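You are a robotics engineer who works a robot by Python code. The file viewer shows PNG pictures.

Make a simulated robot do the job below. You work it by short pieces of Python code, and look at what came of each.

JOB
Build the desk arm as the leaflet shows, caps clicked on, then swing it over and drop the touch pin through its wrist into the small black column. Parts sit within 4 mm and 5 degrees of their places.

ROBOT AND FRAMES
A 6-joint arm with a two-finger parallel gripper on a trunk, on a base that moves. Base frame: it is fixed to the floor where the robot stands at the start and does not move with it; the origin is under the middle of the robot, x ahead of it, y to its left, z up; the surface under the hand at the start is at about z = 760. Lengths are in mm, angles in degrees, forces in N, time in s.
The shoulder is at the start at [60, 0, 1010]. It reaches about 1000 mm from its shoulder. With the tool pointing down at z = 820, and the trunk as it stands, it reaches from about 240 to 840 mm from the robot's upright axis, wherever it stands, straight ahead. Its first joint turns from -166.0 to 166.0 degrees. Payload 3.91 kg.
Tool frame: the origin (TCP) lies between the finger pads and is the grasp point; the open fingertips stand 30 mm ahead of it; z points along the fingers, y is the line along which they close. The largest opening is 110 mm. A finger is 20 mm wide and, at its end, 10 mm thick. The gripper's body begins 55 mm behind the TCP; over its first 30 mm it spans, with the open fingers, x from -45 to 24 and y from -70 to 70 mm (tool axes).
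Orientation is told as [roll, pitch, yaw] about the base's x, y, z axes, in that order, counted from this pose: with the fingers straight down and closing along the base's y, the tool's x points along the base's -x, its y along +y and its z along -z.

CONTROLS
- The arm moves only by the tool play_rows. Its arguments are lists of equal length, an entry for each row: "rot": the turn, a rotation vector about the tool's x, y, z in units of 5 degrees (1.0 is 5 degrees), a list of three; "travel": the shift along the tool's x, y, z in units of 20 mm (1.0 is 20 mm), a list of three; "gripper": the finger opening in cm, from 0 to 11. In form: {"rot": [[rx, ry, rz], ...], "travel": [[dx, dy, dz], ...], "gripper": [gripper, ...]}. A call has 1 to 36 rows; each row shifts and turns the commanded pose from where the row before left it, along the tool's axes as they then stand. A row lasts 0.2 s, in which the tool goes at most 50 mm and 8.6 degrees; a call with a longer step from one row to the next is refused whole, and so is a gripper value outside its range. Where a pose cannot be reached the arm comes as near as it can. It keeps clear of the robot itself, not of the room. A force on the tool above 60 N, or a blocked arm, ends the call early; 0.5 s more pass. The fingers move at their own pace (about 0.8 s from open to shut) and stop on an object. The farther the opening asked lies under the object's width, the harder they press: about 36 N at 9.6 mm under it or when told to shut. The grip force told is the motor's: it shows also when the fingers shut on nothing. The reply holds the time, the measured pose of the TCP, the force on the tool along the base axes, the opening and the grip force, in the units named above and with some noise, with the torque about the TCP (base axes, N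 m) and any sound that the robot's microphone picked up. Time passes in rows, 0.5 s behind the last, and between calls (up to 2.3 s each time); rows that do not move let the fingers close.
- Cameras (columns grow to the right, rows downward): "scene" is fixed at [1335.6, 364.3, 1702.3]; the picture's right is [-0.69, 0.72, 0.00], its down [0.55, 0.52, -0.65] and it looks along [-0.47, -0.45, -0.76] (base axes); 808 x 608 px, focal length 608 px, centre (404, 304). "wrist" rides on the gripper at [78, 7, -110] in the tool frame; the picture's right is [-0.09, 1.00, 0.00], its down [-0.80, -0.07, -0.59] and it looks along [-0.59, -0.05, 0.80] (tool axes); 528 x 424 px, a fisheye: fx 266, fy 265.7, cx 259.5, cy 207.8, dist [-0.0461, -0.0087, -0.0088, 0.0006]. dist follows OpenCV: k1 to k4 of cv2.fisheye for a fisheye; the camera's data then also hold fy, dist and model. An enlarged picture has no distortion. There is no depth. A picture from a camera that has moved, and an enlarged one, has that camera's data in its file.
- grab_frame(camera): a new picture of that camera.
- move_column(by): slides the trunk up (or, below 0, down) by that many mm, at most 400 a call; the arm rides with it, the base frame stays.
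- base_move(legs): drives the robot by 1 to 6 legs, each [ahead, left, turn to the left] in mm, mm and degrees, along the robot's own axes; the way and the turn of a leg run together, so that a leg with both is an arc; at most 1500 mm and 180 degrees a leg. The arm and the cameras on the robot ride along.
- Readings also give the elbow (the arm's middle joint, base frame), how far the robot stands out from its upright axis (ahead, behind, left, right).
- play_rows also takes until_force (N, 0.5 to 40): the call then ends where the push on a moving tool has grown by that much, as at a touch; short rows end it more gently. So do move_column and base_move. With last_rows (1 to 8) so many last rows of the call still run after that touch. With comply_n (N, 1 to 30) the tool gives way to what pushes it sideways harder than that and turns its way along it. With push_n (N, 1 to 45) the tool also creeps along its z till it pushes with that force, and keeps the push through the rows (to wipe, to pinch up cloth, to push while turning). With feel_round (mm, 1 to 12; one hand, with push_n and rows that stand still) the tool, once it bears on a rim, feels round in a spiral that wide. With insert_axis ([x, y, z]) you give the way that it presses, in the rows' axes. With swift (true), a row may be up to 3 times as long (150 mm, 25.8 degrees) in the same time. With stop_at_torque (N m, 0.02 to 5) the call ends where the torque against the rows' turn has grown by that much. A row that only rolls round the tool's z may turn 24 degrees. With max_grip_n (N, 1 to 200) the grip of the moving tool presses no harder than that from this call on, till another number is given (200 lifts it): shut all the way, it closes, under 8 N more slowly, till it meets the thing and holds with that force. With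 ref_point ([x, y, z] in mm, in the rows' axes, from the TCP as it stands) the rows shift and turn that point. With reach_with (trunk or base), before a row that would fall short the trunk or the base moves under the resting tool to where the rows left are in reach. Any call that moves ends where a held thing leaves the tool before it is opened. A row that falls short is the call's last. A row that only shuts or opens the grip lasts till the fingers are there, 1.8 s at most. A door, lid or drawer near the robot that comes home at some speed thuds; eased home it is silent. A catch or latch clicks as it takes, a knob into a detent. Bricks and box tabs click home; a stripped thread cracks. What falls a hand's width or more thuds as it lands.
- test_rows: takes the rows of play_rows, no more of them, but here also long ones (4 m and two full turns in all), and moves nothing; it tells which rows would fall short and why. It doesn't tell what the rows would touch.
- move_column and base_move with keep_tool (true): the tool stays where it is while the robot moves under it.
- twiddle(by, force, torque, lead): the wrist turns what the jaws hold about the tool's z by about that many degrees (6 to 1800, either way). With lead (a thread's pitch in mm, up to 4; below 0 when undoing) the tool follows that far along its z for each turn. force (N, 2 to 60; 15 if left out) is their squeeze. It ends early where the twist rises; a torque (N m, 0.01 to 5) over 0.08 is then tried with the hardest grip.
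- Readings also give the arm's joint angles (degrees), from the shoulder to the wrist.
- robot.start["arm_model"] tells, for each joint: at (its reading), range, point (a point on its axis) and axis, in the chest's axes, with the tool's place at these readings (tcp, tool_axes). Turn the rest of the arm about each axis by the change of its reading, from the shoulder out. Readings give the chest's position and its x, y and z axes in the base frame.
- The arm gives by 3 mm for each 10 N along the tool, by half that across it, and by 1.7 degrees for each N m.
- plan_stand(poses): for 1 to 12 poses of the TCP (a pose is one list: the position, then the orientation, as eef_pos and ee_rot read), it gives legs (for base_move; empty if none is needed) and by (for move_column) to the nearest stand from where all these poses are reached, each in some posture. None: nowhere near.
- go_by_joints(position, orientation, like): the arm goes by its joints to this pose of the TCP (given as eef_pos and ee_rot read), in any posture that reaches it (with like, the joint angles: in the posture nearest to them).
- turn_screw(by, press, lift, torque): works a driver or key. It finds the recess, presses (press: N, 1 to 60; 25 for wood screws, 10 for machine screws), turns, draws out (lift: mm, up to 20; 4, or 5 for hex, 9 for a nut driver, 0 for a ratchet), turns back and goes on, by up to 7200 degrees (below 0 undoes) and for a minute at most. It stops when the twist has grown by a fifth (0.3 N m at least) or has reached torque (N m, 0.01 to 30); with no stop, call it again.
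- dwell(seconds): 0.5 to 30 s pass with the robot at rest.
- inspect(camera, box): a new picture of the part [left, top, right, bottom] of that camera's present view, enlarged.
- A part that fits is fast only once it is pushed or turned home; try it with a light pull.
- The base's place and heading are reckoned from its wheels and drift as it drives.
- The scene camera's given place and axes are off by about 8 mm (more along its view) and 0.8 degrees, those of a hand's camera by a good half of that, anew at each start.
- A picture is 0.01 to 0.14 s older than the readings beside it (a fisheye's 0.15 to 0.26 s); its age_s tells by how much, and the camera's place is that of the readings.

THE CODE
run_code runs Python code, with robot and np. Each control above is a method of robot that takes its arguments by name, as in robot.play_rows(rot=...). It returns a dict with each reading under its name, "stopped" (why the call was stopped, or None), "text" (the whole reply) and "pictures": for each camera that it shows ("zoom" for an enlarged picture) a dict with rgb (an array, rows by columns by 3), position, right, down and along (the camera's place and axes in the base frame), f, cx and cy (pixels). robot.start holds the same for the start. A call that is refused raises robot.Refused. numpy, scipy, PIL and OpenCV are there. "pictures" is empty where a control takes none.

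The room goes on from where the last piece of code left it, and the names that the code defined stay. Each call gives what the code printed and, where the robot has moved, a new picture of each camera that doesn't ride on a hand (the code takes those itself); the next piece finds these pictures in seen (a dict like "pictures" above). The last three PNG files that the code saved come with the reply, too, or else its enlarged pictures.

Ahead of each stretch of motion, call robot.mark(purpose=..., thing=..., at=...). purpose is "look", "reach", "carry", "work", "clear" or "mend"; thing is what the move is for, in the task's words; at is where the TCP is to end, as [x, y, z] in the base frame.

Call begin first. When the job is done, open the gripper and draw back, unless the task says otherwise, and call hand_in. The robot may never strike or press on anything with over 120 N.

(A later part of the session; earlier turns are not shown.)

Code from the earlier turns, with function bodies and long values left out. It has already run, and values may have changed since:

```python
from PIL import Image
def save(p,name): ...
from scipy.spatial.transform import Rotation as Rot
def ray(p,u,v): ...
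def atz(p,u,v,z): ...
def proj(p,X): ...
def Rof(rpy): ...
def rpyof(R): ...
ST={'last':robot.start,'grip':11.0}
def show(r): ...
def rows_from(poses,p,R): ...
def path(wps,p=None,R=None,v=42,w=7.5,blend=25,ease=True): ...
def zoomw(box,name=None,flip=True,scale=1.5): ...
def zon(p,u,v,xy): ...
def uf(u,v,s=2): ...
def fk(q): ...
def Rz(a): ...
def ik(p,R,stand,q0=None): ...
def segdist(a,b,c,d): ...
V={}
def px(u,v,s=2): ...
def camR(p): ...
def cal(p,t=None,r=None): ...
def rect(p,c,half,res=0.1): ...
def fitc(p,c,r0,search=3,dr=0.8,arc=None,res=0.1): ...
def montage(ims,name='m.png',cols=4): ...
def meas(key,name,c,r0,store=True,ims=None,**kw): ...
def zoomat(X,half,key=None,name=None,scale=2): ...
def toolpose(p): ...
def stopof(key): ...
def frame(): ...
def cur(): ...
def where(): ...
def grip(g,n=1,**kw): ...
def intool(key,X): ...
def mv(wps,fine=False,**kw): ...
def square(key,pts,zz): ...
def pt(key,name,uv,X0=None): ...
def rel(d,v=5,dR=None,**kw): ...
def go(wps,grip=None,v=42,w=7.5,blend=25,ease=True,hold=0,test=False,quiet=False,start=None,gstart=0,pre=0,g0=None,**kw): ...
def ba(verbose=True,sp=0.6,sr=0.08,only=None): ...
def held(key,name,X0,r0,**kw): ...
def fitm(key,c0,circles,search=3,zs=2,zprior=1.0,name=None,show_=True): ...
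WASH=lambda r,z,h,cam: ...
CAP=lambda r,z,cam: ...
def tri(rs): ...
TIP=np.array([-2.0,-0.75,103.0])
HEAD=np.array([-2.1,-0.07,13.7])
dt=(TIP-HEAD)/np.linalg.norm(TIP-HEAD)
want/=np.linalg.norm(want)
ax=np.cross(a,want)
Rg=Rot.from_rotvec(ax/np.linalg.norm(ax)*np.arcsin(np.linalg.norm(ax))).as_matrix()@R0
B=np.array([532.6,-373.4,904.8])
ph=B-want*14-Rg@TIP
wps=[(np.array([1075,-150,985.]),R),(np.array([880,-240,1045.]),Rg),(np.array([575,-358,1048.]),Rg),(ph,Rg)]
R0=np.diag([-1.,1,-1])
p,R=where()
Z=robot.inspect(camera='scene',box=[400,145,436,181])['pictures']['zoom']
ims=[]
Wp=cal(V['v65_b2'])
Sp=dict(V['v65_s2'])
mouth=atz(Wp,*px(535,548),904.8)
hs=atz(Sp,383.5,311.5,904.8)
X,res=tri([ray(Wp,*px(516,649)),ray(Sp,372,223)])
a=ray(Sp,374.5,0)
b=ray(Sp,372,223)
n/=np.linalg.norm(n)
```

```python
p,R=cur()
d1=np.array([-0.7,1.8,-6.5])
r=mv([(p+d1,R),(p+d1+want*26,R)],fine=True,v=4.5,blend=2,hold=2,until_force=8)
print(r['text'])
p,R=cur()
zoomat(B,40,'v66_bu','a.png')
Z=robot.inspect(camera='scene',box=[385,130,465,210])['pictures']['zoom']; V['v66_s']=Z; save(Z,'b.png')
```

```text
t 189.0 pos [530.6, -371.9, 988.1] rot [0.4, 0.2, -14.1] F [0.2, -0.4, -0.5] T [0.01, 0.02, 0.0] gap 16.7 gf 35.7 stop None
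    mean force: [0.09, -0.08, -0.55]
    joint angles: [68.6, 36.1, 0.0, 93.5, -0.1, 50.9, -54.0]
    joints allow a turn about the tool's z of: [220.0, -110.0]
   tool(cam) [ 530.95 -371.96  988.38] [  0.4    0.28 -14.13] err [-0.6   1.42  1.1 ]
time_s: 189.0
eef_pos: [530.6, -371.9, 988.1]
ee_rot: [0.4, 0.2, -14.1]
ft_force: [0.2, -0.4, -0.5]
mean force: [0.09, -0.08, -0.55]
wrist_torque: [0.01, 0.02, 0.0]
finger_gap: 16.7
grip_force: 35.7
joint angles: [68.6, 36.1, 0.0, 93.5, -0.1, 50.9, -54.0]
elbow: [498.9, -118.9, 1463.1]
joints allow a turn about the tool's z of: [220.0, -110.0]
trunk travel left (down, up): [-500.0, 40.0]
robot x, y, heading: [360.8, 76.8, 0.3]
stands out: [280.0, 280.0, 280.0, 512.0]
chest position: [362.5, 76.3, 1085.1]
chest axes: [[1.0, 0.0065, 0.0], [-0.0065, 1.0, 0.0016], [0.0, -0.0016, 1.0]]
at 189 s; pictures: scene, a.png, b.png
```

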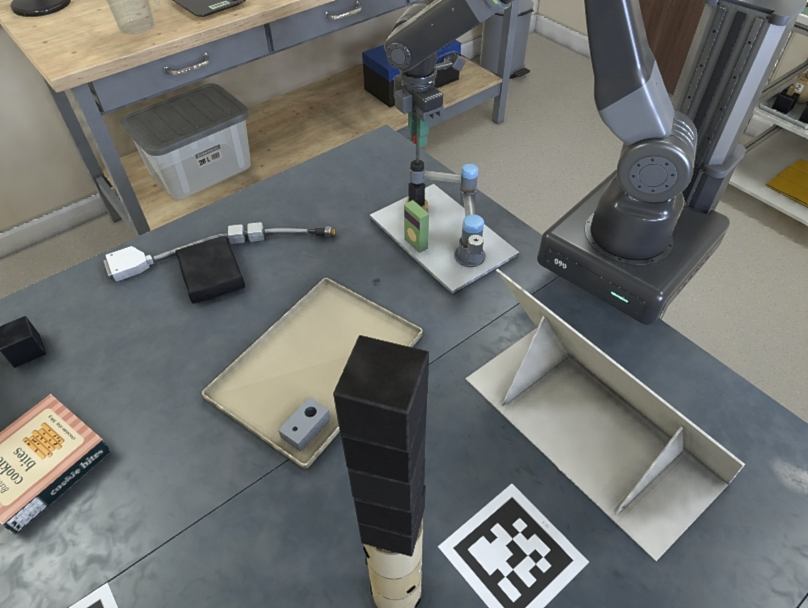

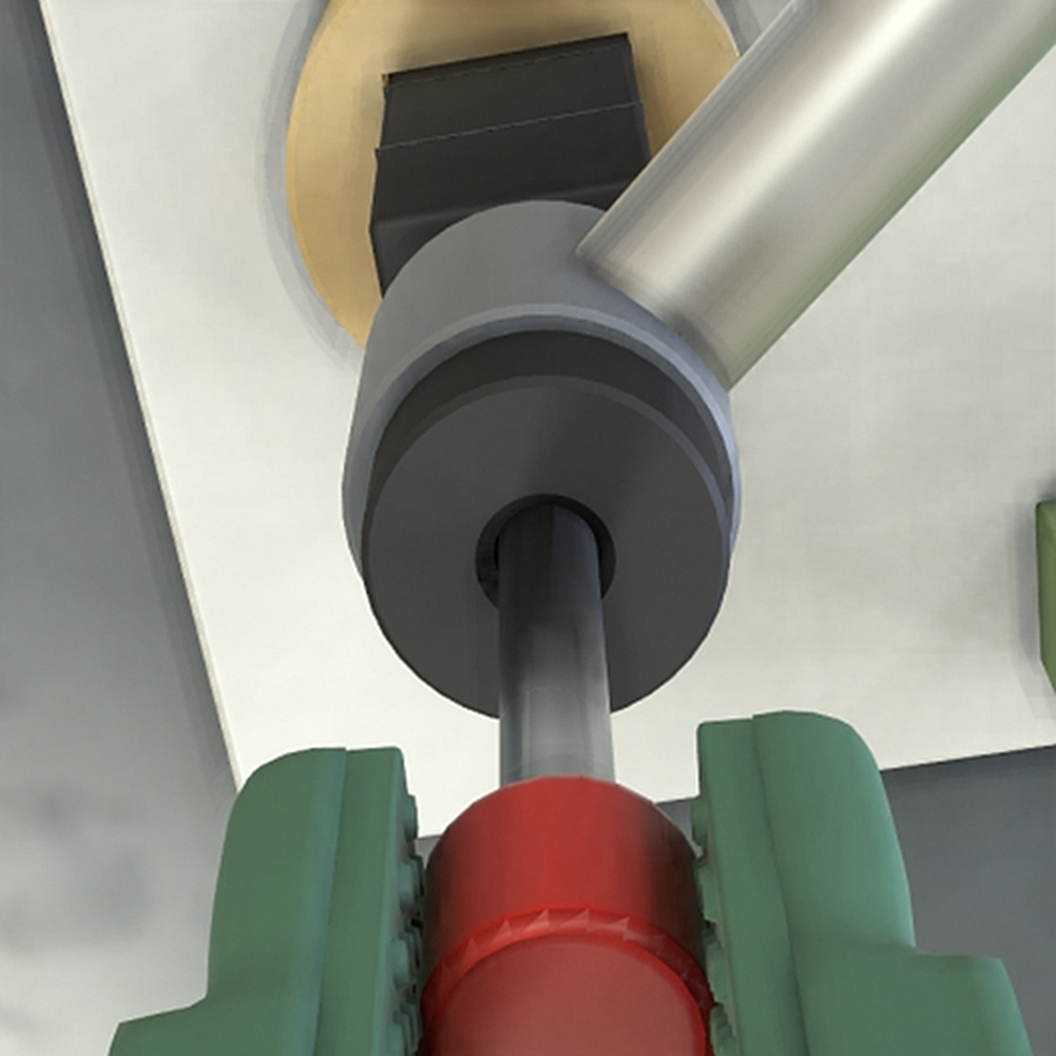

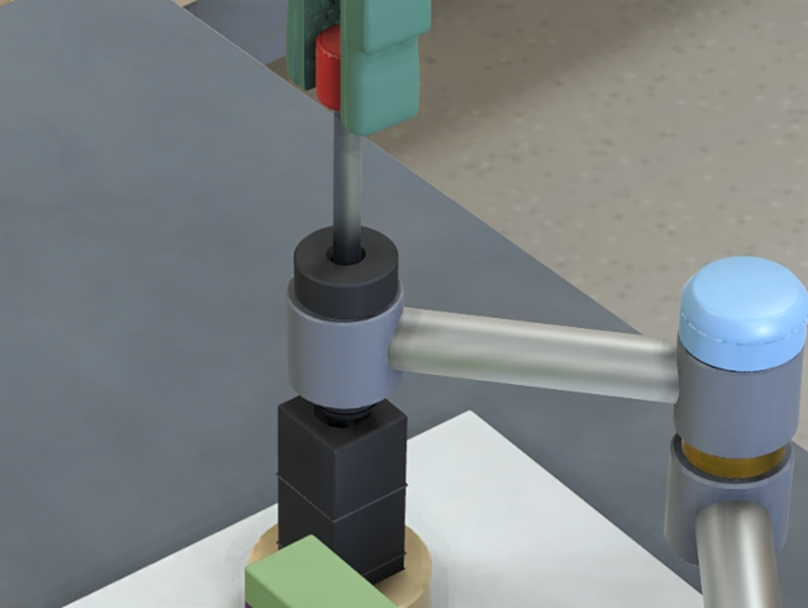

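```python
p,R=cur()
print('tip',p+R@TIP)
r=mv([(np.array([p[0]-0.4,p[1]-0.4,938.0]),R)],fine=True,v=4.8,hold=2,until_force=8)
print(r['text'])
p,R=cur()
zoomat(B,40,'v67_bu','a.png')
Z=robot.inspect(camera='scene',box=[385,140,465,220])['pictures']['zoom']; V['v67_s']=Z; save(Z,'b.png')
```

```text
tip [ 532.4  -372.36  885.37]
t 192.0 pos [530.6, -372.4, 937.0] rot [0.5, 0.5, -14.1] F [0.2, 0.1, 0.2] T [0.04, -0.01, 0.02] gap 16.7 gf 35.6 stop None
    mean force: [0.07, 0.23, -0.2]
    joint angles: [68.7, 41.7, 0.0, 94.9, -0.1, 43.9, -54.1]
    joints allow a turn about the tool's z of: [220.0, -110.0]
   tool(cam) [ 530.6  -372.7   937.09] [  0.52   0.34 -14.12] err [ 0.05 -0.33 -0.91]
time_s: 192.0
eef_pos: [530.6, -372.4, 937.0]
ee_rot: [0.5, 0.5, -14.1]
ft_force: [0.2, 0.1, 0.2]
mean force: [0.07, 0.23, -0.2]
wrist_torque: [0.04, -0.01, 0.02]
finger_gap: 16.7
grip_force: 35.6
joint angles: [68.7, 41.7, 0.0, 94.9, -0.1, 43.9, -54.1]
elbow: [514.8, -152.0, 1439.9]
joints allow a turn about the tool's z of: [220.0, -110.0]
trunk travel left (down, up): [-500.0, 40.0]
robot x, y, heading: [360.8, 76.8, 0.3]
stands out: [280.0, 280.0, 280.0, 513.0]
chest position: [362.5, 76.3, 1085.1]
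chest axes: [[1.0, 0.0065, -0.0001], [-0.0065, 1.0, 0.0017], [0.0001, -0.0017, 1.0]]
at 192 s; pictures: scene, a.png, b.png
```

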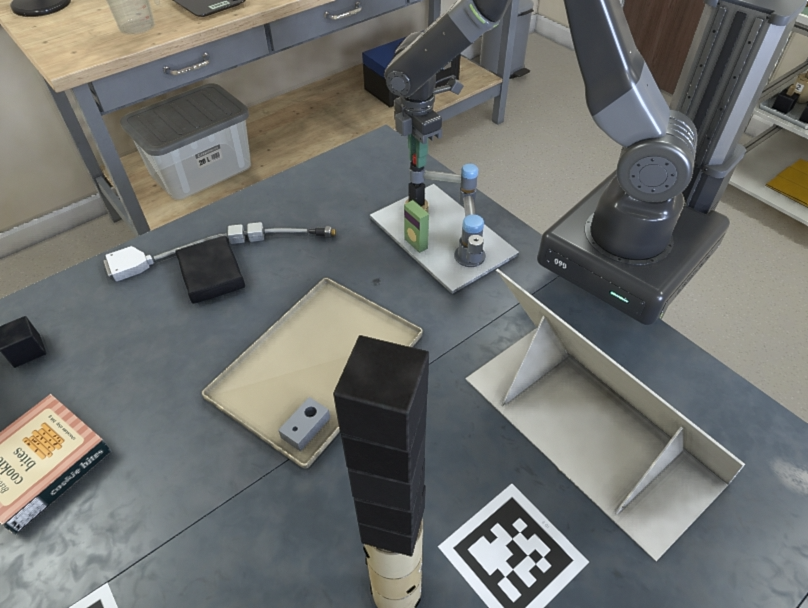

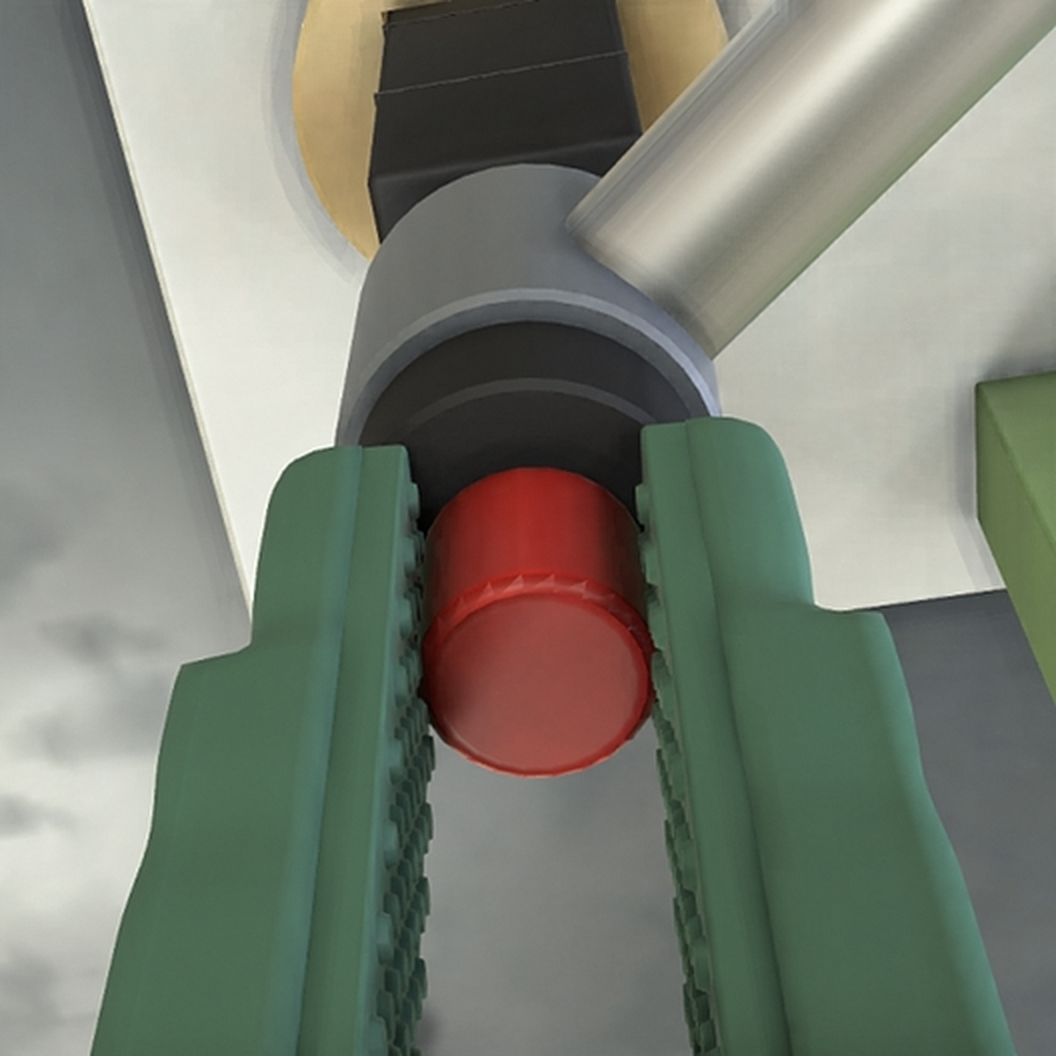

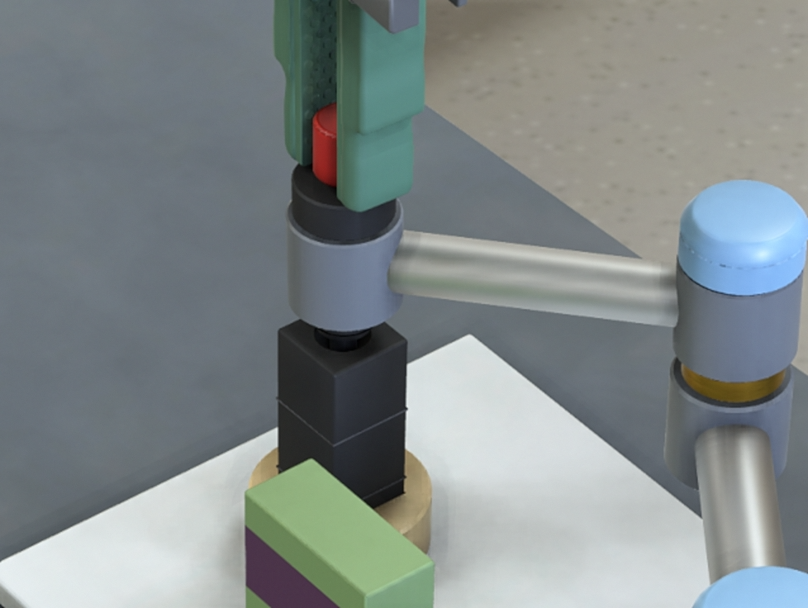

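```python
robot.mark(purpose='clear',thing='touch pin',at=[560,-330,1060])
r=grip(3.6,n=2); print(r['text'])
p,R=cur()
zoomat(B,40,'v68_bu','a.png')
Z=robot.inspect(camera='scene',box=[395,148,445,198])['pictures']['zoom']; V['v68_s']=Z; save(Z,'b.png')
```

```text
t 193.0 pos [529.3, -372.6, 937.2] rot [0.5, 0.5, -14.1] F [1.2, -0.1, 0.7] T [0.01, -0.01, -0.04] gap 35.4 gf 0.0 stop None
    mean force: [-0.23, -0.01, 0.07]
    joint angles: [68.6, 41.8, 0.0, 95.0, -0.1, 43.8, -54.1]
    joints allow a turn about the tool's z of: [220.0, -110.0]
time_s: 193.0
eef_pos: [529.3, -372.6, 937.2]
ee_rot: [0.5, 0.5, -14.1]
ft_force: [1.2, -0.1, 0.7]
mean force: [-0.23, -0.01, 0.07]
wrist_torque: [0.01, -0.01, -0.04]
finger_gap: 35.4
grip_force: 0.0
joint angles: [68.6, 41.8, 0.0, 95.0, -0.1, 43.8, -54.1]
elbow: [514.3, -151.7, 1437.6]
joints allow a turn about the tool's z of: [220.0, -110.0]
trunk travel left (down, up): [-500.0, 40.0]
robot x, y, heading: [360.8, 76.8, 0.3]
stands out: [280.0, 280.0, 280.0, 513.0]
chest position: [362.5, 76.3, 1085.1]
chest axes: [[1.0, 0.0065, 0.0], [-0.0065, 1.0, 0.0017], [0.0001, -0.0017, 1.0]]
at 193 s; pictures: scene, a.png, b.png
```

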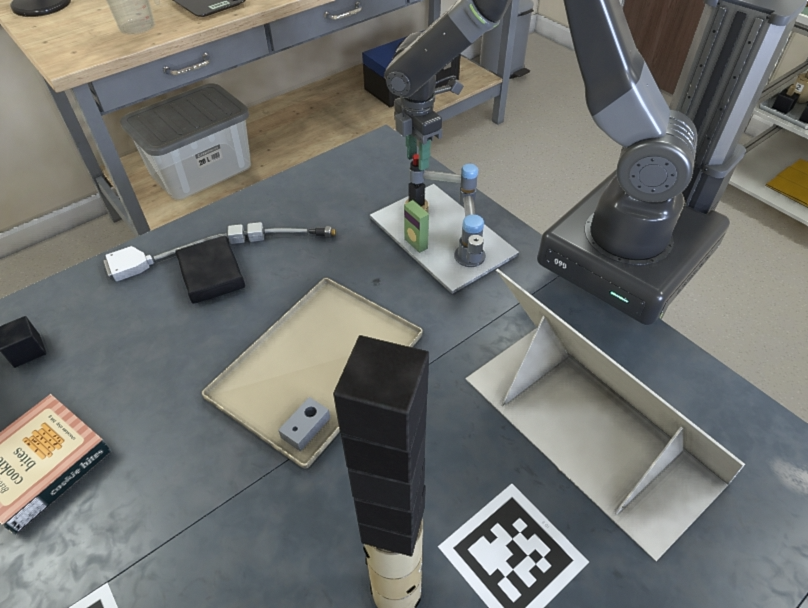

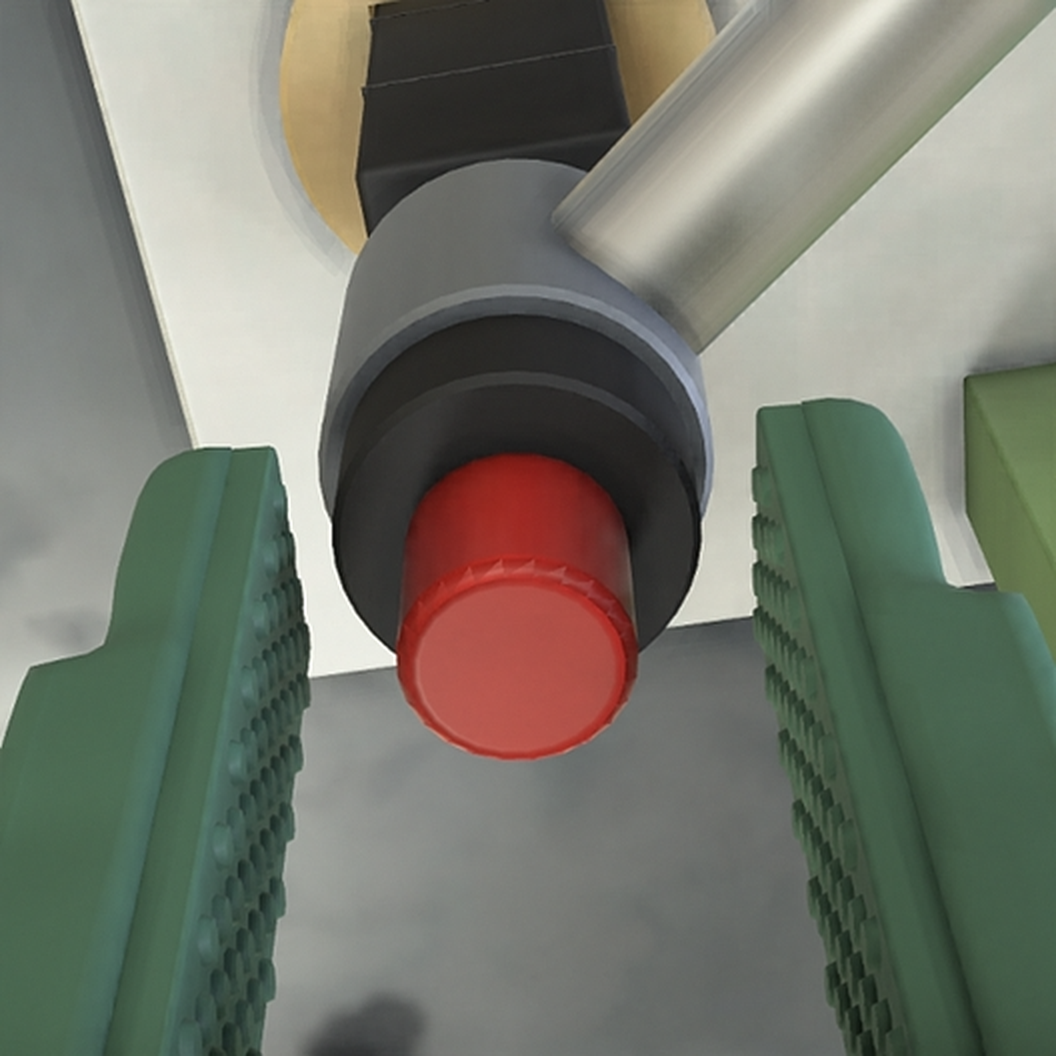

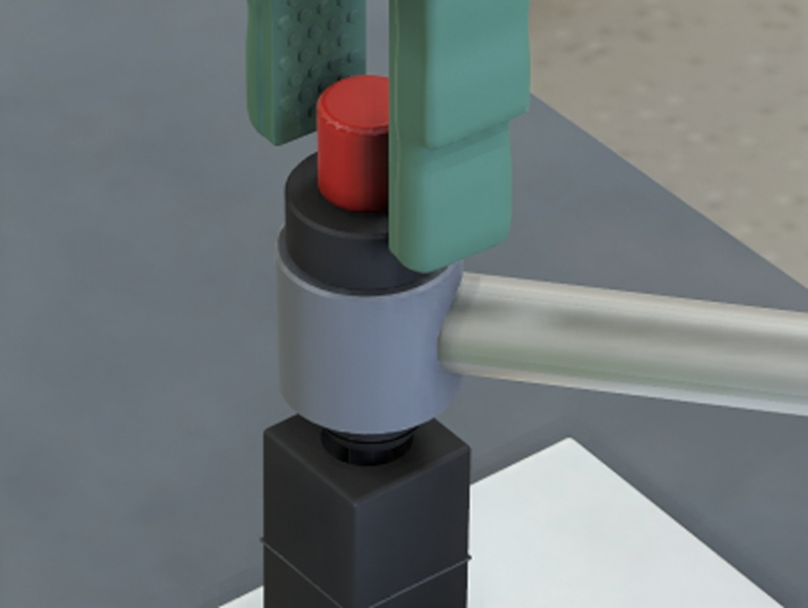

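```python
Z=robot.inspect(camera='scene',box=[404,150,430,180])['pictures']['zoom']; V['v68_s2']=Z
im=np.clip(255*(Z['rgb']/255.)**0.6,0,255).astype(np.uint8); Image.fromarray(im).save('a.png')
Sp=dict(V['v68_s'])
for k,(ub,vb,uh,vh) in {'v67_bu':(529,None,537,683),'v68_bu':(516,None,518,667)}.items():
    p_=cal(V[k]); pt,Rt=toolpose(V[k])
    fb=fitm(k,(532.2,-373.0),[(15,904,(120,215)),(14.2,904.8,(120,215))],search=2,zs=0,show_=False)
    o,d=ray(p_,*px(uh,vh))
    # height at which the ray through the head's top centre is nearest the bush axis
    t=np.dot(fb[:2]-o[:2],d[:2])/np.dot(d[:2],d[:2]); print(k,'bush',fb,'head top centre',o+t*d)
print(list(V.keys()))
import glob; print(glob.glob('*.png'))
```

```text
v67_bu bush [ 532.3 -373.3    0. ] head top centre [ 532.35 -373.11  924.3 ]
v68_bu bush [ 531.55 -374.05    0.  ] head top centre [ 531.52 -374.16  922.81]
['v2_tray', 'v3_a', 'v3_b', 'v3_c', 'v4_col', 'v4_bw', 'v4_wr', 'v4_epin', 'v4_wt', 'v4_sw', 'v4_scap', 'v4_pin', 'v4_fl', 'v4_fr', 'z1', 'v5_col', 'v5_bw', 'v5_wr', 'v5_wt', 'v5_scap', 'v5h_col', 'v6_col', 'v6_bw', 'v6_wr', 'v6_sw', 'v6_hub', 'v6_epin', 'v6_ehub', 'v6_fe', 'v6_bcap', 'v6_scap', 'v7_col', 'v7h_col', 'v8_col', 'v9_sock', 'v9_post', 'v9_col', 'v10_sock', 'v10_post', 'v10_ped', 'v11_sock', 'v12_sock', 'v13_col', 'v13_post', 'v13_ped', 'v14_bw', 'v14_wr', 'v14_epin', 'v14_ehub', 'v15_bw', 'v16_post', 'v17_post', 'v18_post', 'v19_hub', 'v19_stub', 'v19_fe', 'v19_bcap', 'v19_sw', 'v20_hub', 'v20_stub', 'v21_hub', 'v21_stub', 'v21_ped', 'v22_hub', 'v22_ped', 'v23_hub', 'v24_hub', 'v24_stub', 'v24_elb', 'v25_bcap', 'v25_fe', 'v25_sw', 'v26_bcap', 'v27_cap', 'v28_cap', 'v29_cap', 'v30_cap', 'v31_cap', 'v31_stub', 'v31_elb', 'v32_wt', 'v33_wt', 'v34_wt', 'v35_wt', 'v36_wt', 'v37_sw', 'v38_sw', 'v39_el',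 'v40_el', 'v41_el', 'v42_fe', 'v43_fe', 'v44_el', 'v44_el2', 'v45_el', 'v45_el2', 'v46_el', 'v47_el', 'v48_sc', 'v49_sc', 'v50_el', 'v51_el', 'v52_el', 'v53_el', 'v54_el', 'v54_wr', 'v55_bu', 'v55_pin', 'v56_bu', 'v57_wr', 'v57_col', 'v57_wr2', 'v58_wr', 'v59_wr', 'v60_col', 'v60_sock', 'v61_col', 'v61_sock', 'v61_bu', 'v62_pin', 'v63_pin', 'v64_pin', 'v64_tip', 'v64_s', 'v65_bu', 'v65_s', 'v65_b2', 'v65_s2', 'v66_bu', 'v66_s', 'v67_bu', 'v67_s', 'v68_bu', 'v68_s', 'v68_s2']
['a.png', 'c.png', 'm.png', 'b.png']
at 193 s; pictures: a.png
```

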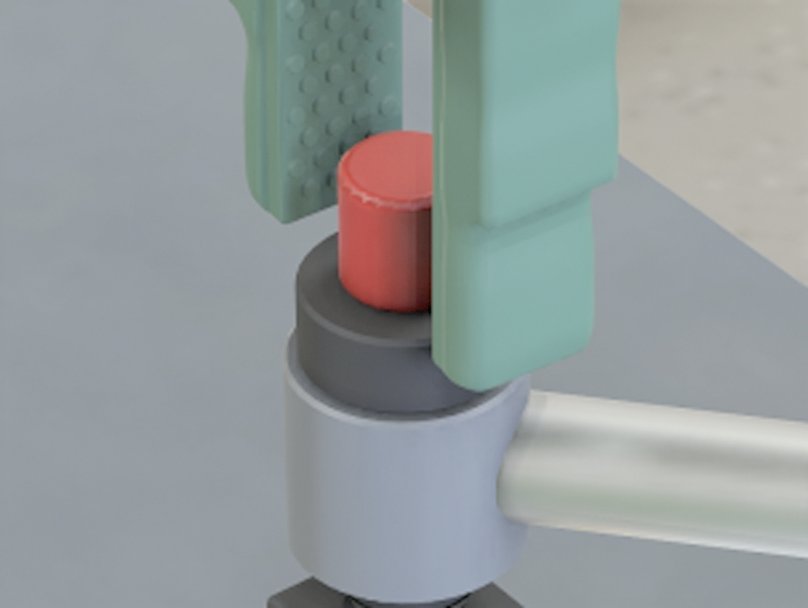

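```python
p,R=cur(); ST['cmd']=None
robot.mark(purpose='clear',thing='touch pin',at=[640,-260,1080])
r=mv([(p+[0,0,70],R),(np.array([640,-260,1080.]),R)],v=30,blend=25)
W=robot.grab_frame(camera='wrist')['pictures']['wrist']; save(W,'a.png')
Z=robot.inspect(camera='scene',box=[360,140,530,300])['pictures']['zoom']; V['v69_s']=Z; save(Z,'b.png')
zoomat(np.array([530,-270,840.]),190,'v69_all','c.png')
```

```text
t 195.4 pos [642.3, -259.5, 1082.8] rot [0.4, 0.6, -14.1] F [-0.3, -0.2, -0.2] T [-0.02, 0.01, 0.01] gap 35.4 gf 0.1 stop None
    joint angles: [48.0, 20.9, 0.0, 97.9, 0.1, 61.8, -33.5]
    joints allow a turn about the tool's z of: [200.0, -130.0]
   tool(cam) [ 639.47 -258.9  1080.74] [  0.39   0.46 -14.22] err [-0.53  1.1   0.74]
at 195 s; pictures: scene, a.png, b.png, c.png
```

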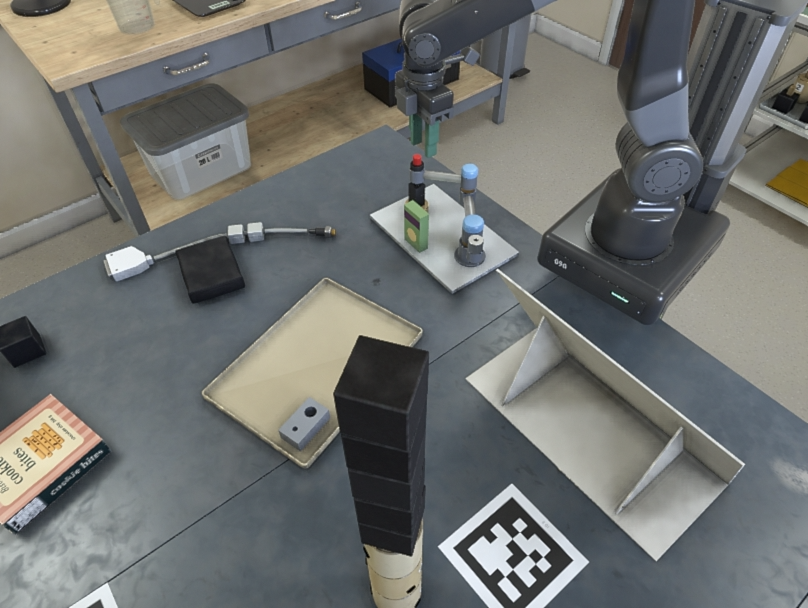

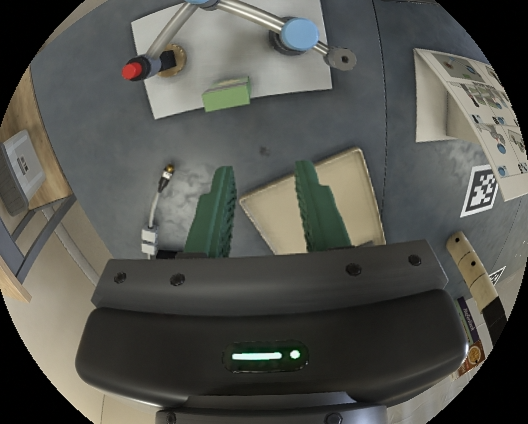

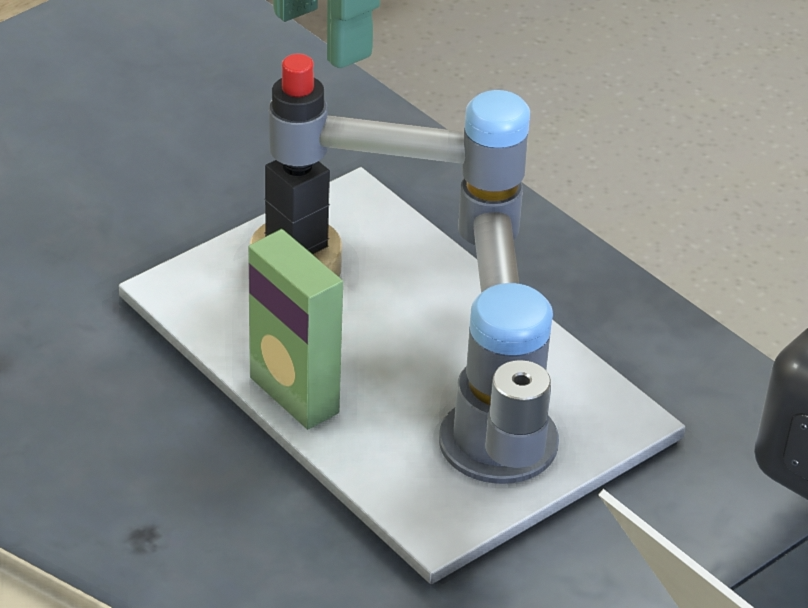

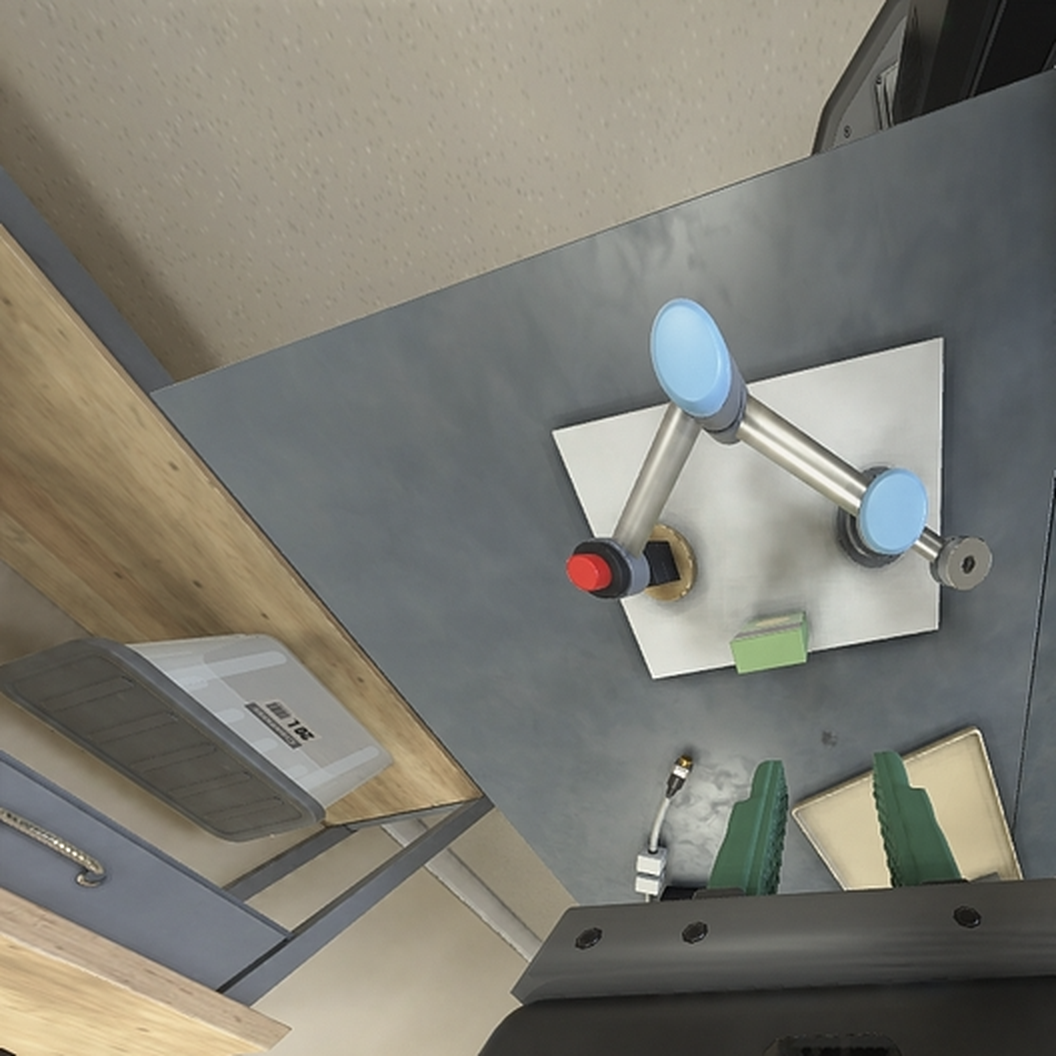

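```python
S0=robot.start['pictures']['scene']['rgb']; S1=robot.grab_frame(camera='scene')['pictures']['scene']['rgb']
Image.fromarray(np.hstack([S0,S1])).save('a.png')
z=[robot.inspect(camera='scene',box=b)['pictures']['zoom']['rgb'] for b in ([385,148,455,218],[440,155,510,215],[435,205,515,275])]
z=[np.clip(255*(a/255.)**0.7,0,255).astype(np.uint8) for a in z]
Image.fromarray(np.hstack([a[:,130:680] for a in z])).save('b.png')
L=robot.inspect(camera='wrist',box=[410,30,527,215])['pictures']['zoom']; save(L,'c.png')
```

```text
at 195 s; pictures: a.png, b.png, c.png
```

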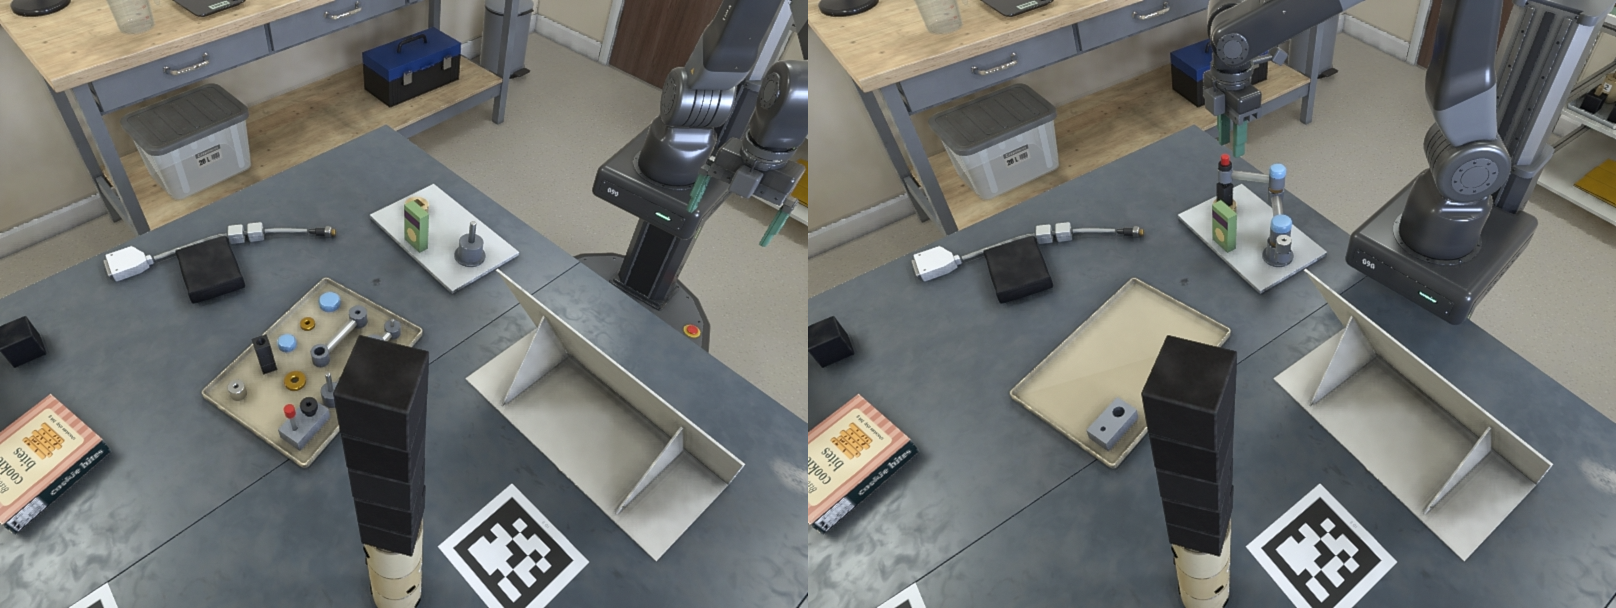

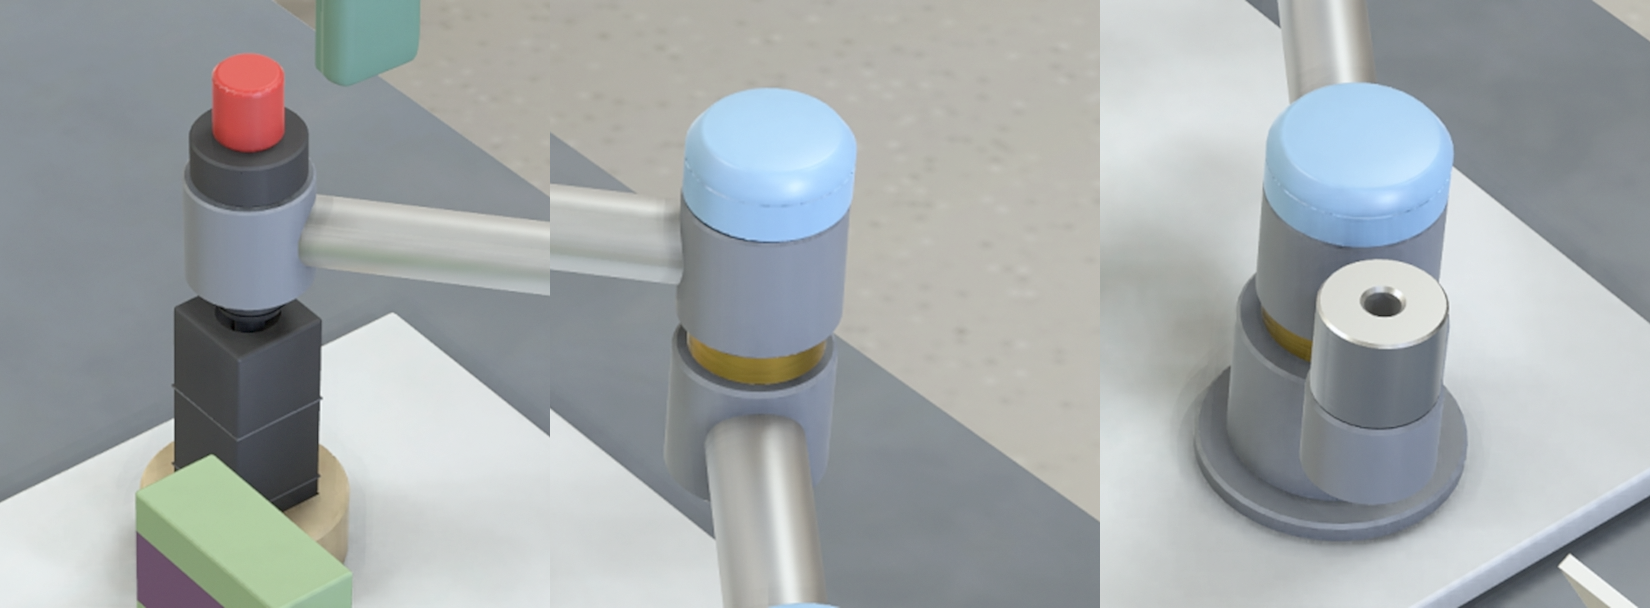

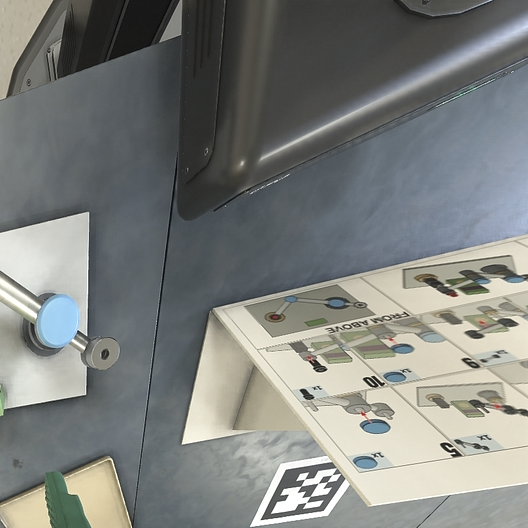

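Request:
hand_in()

```text
Handed in.
```

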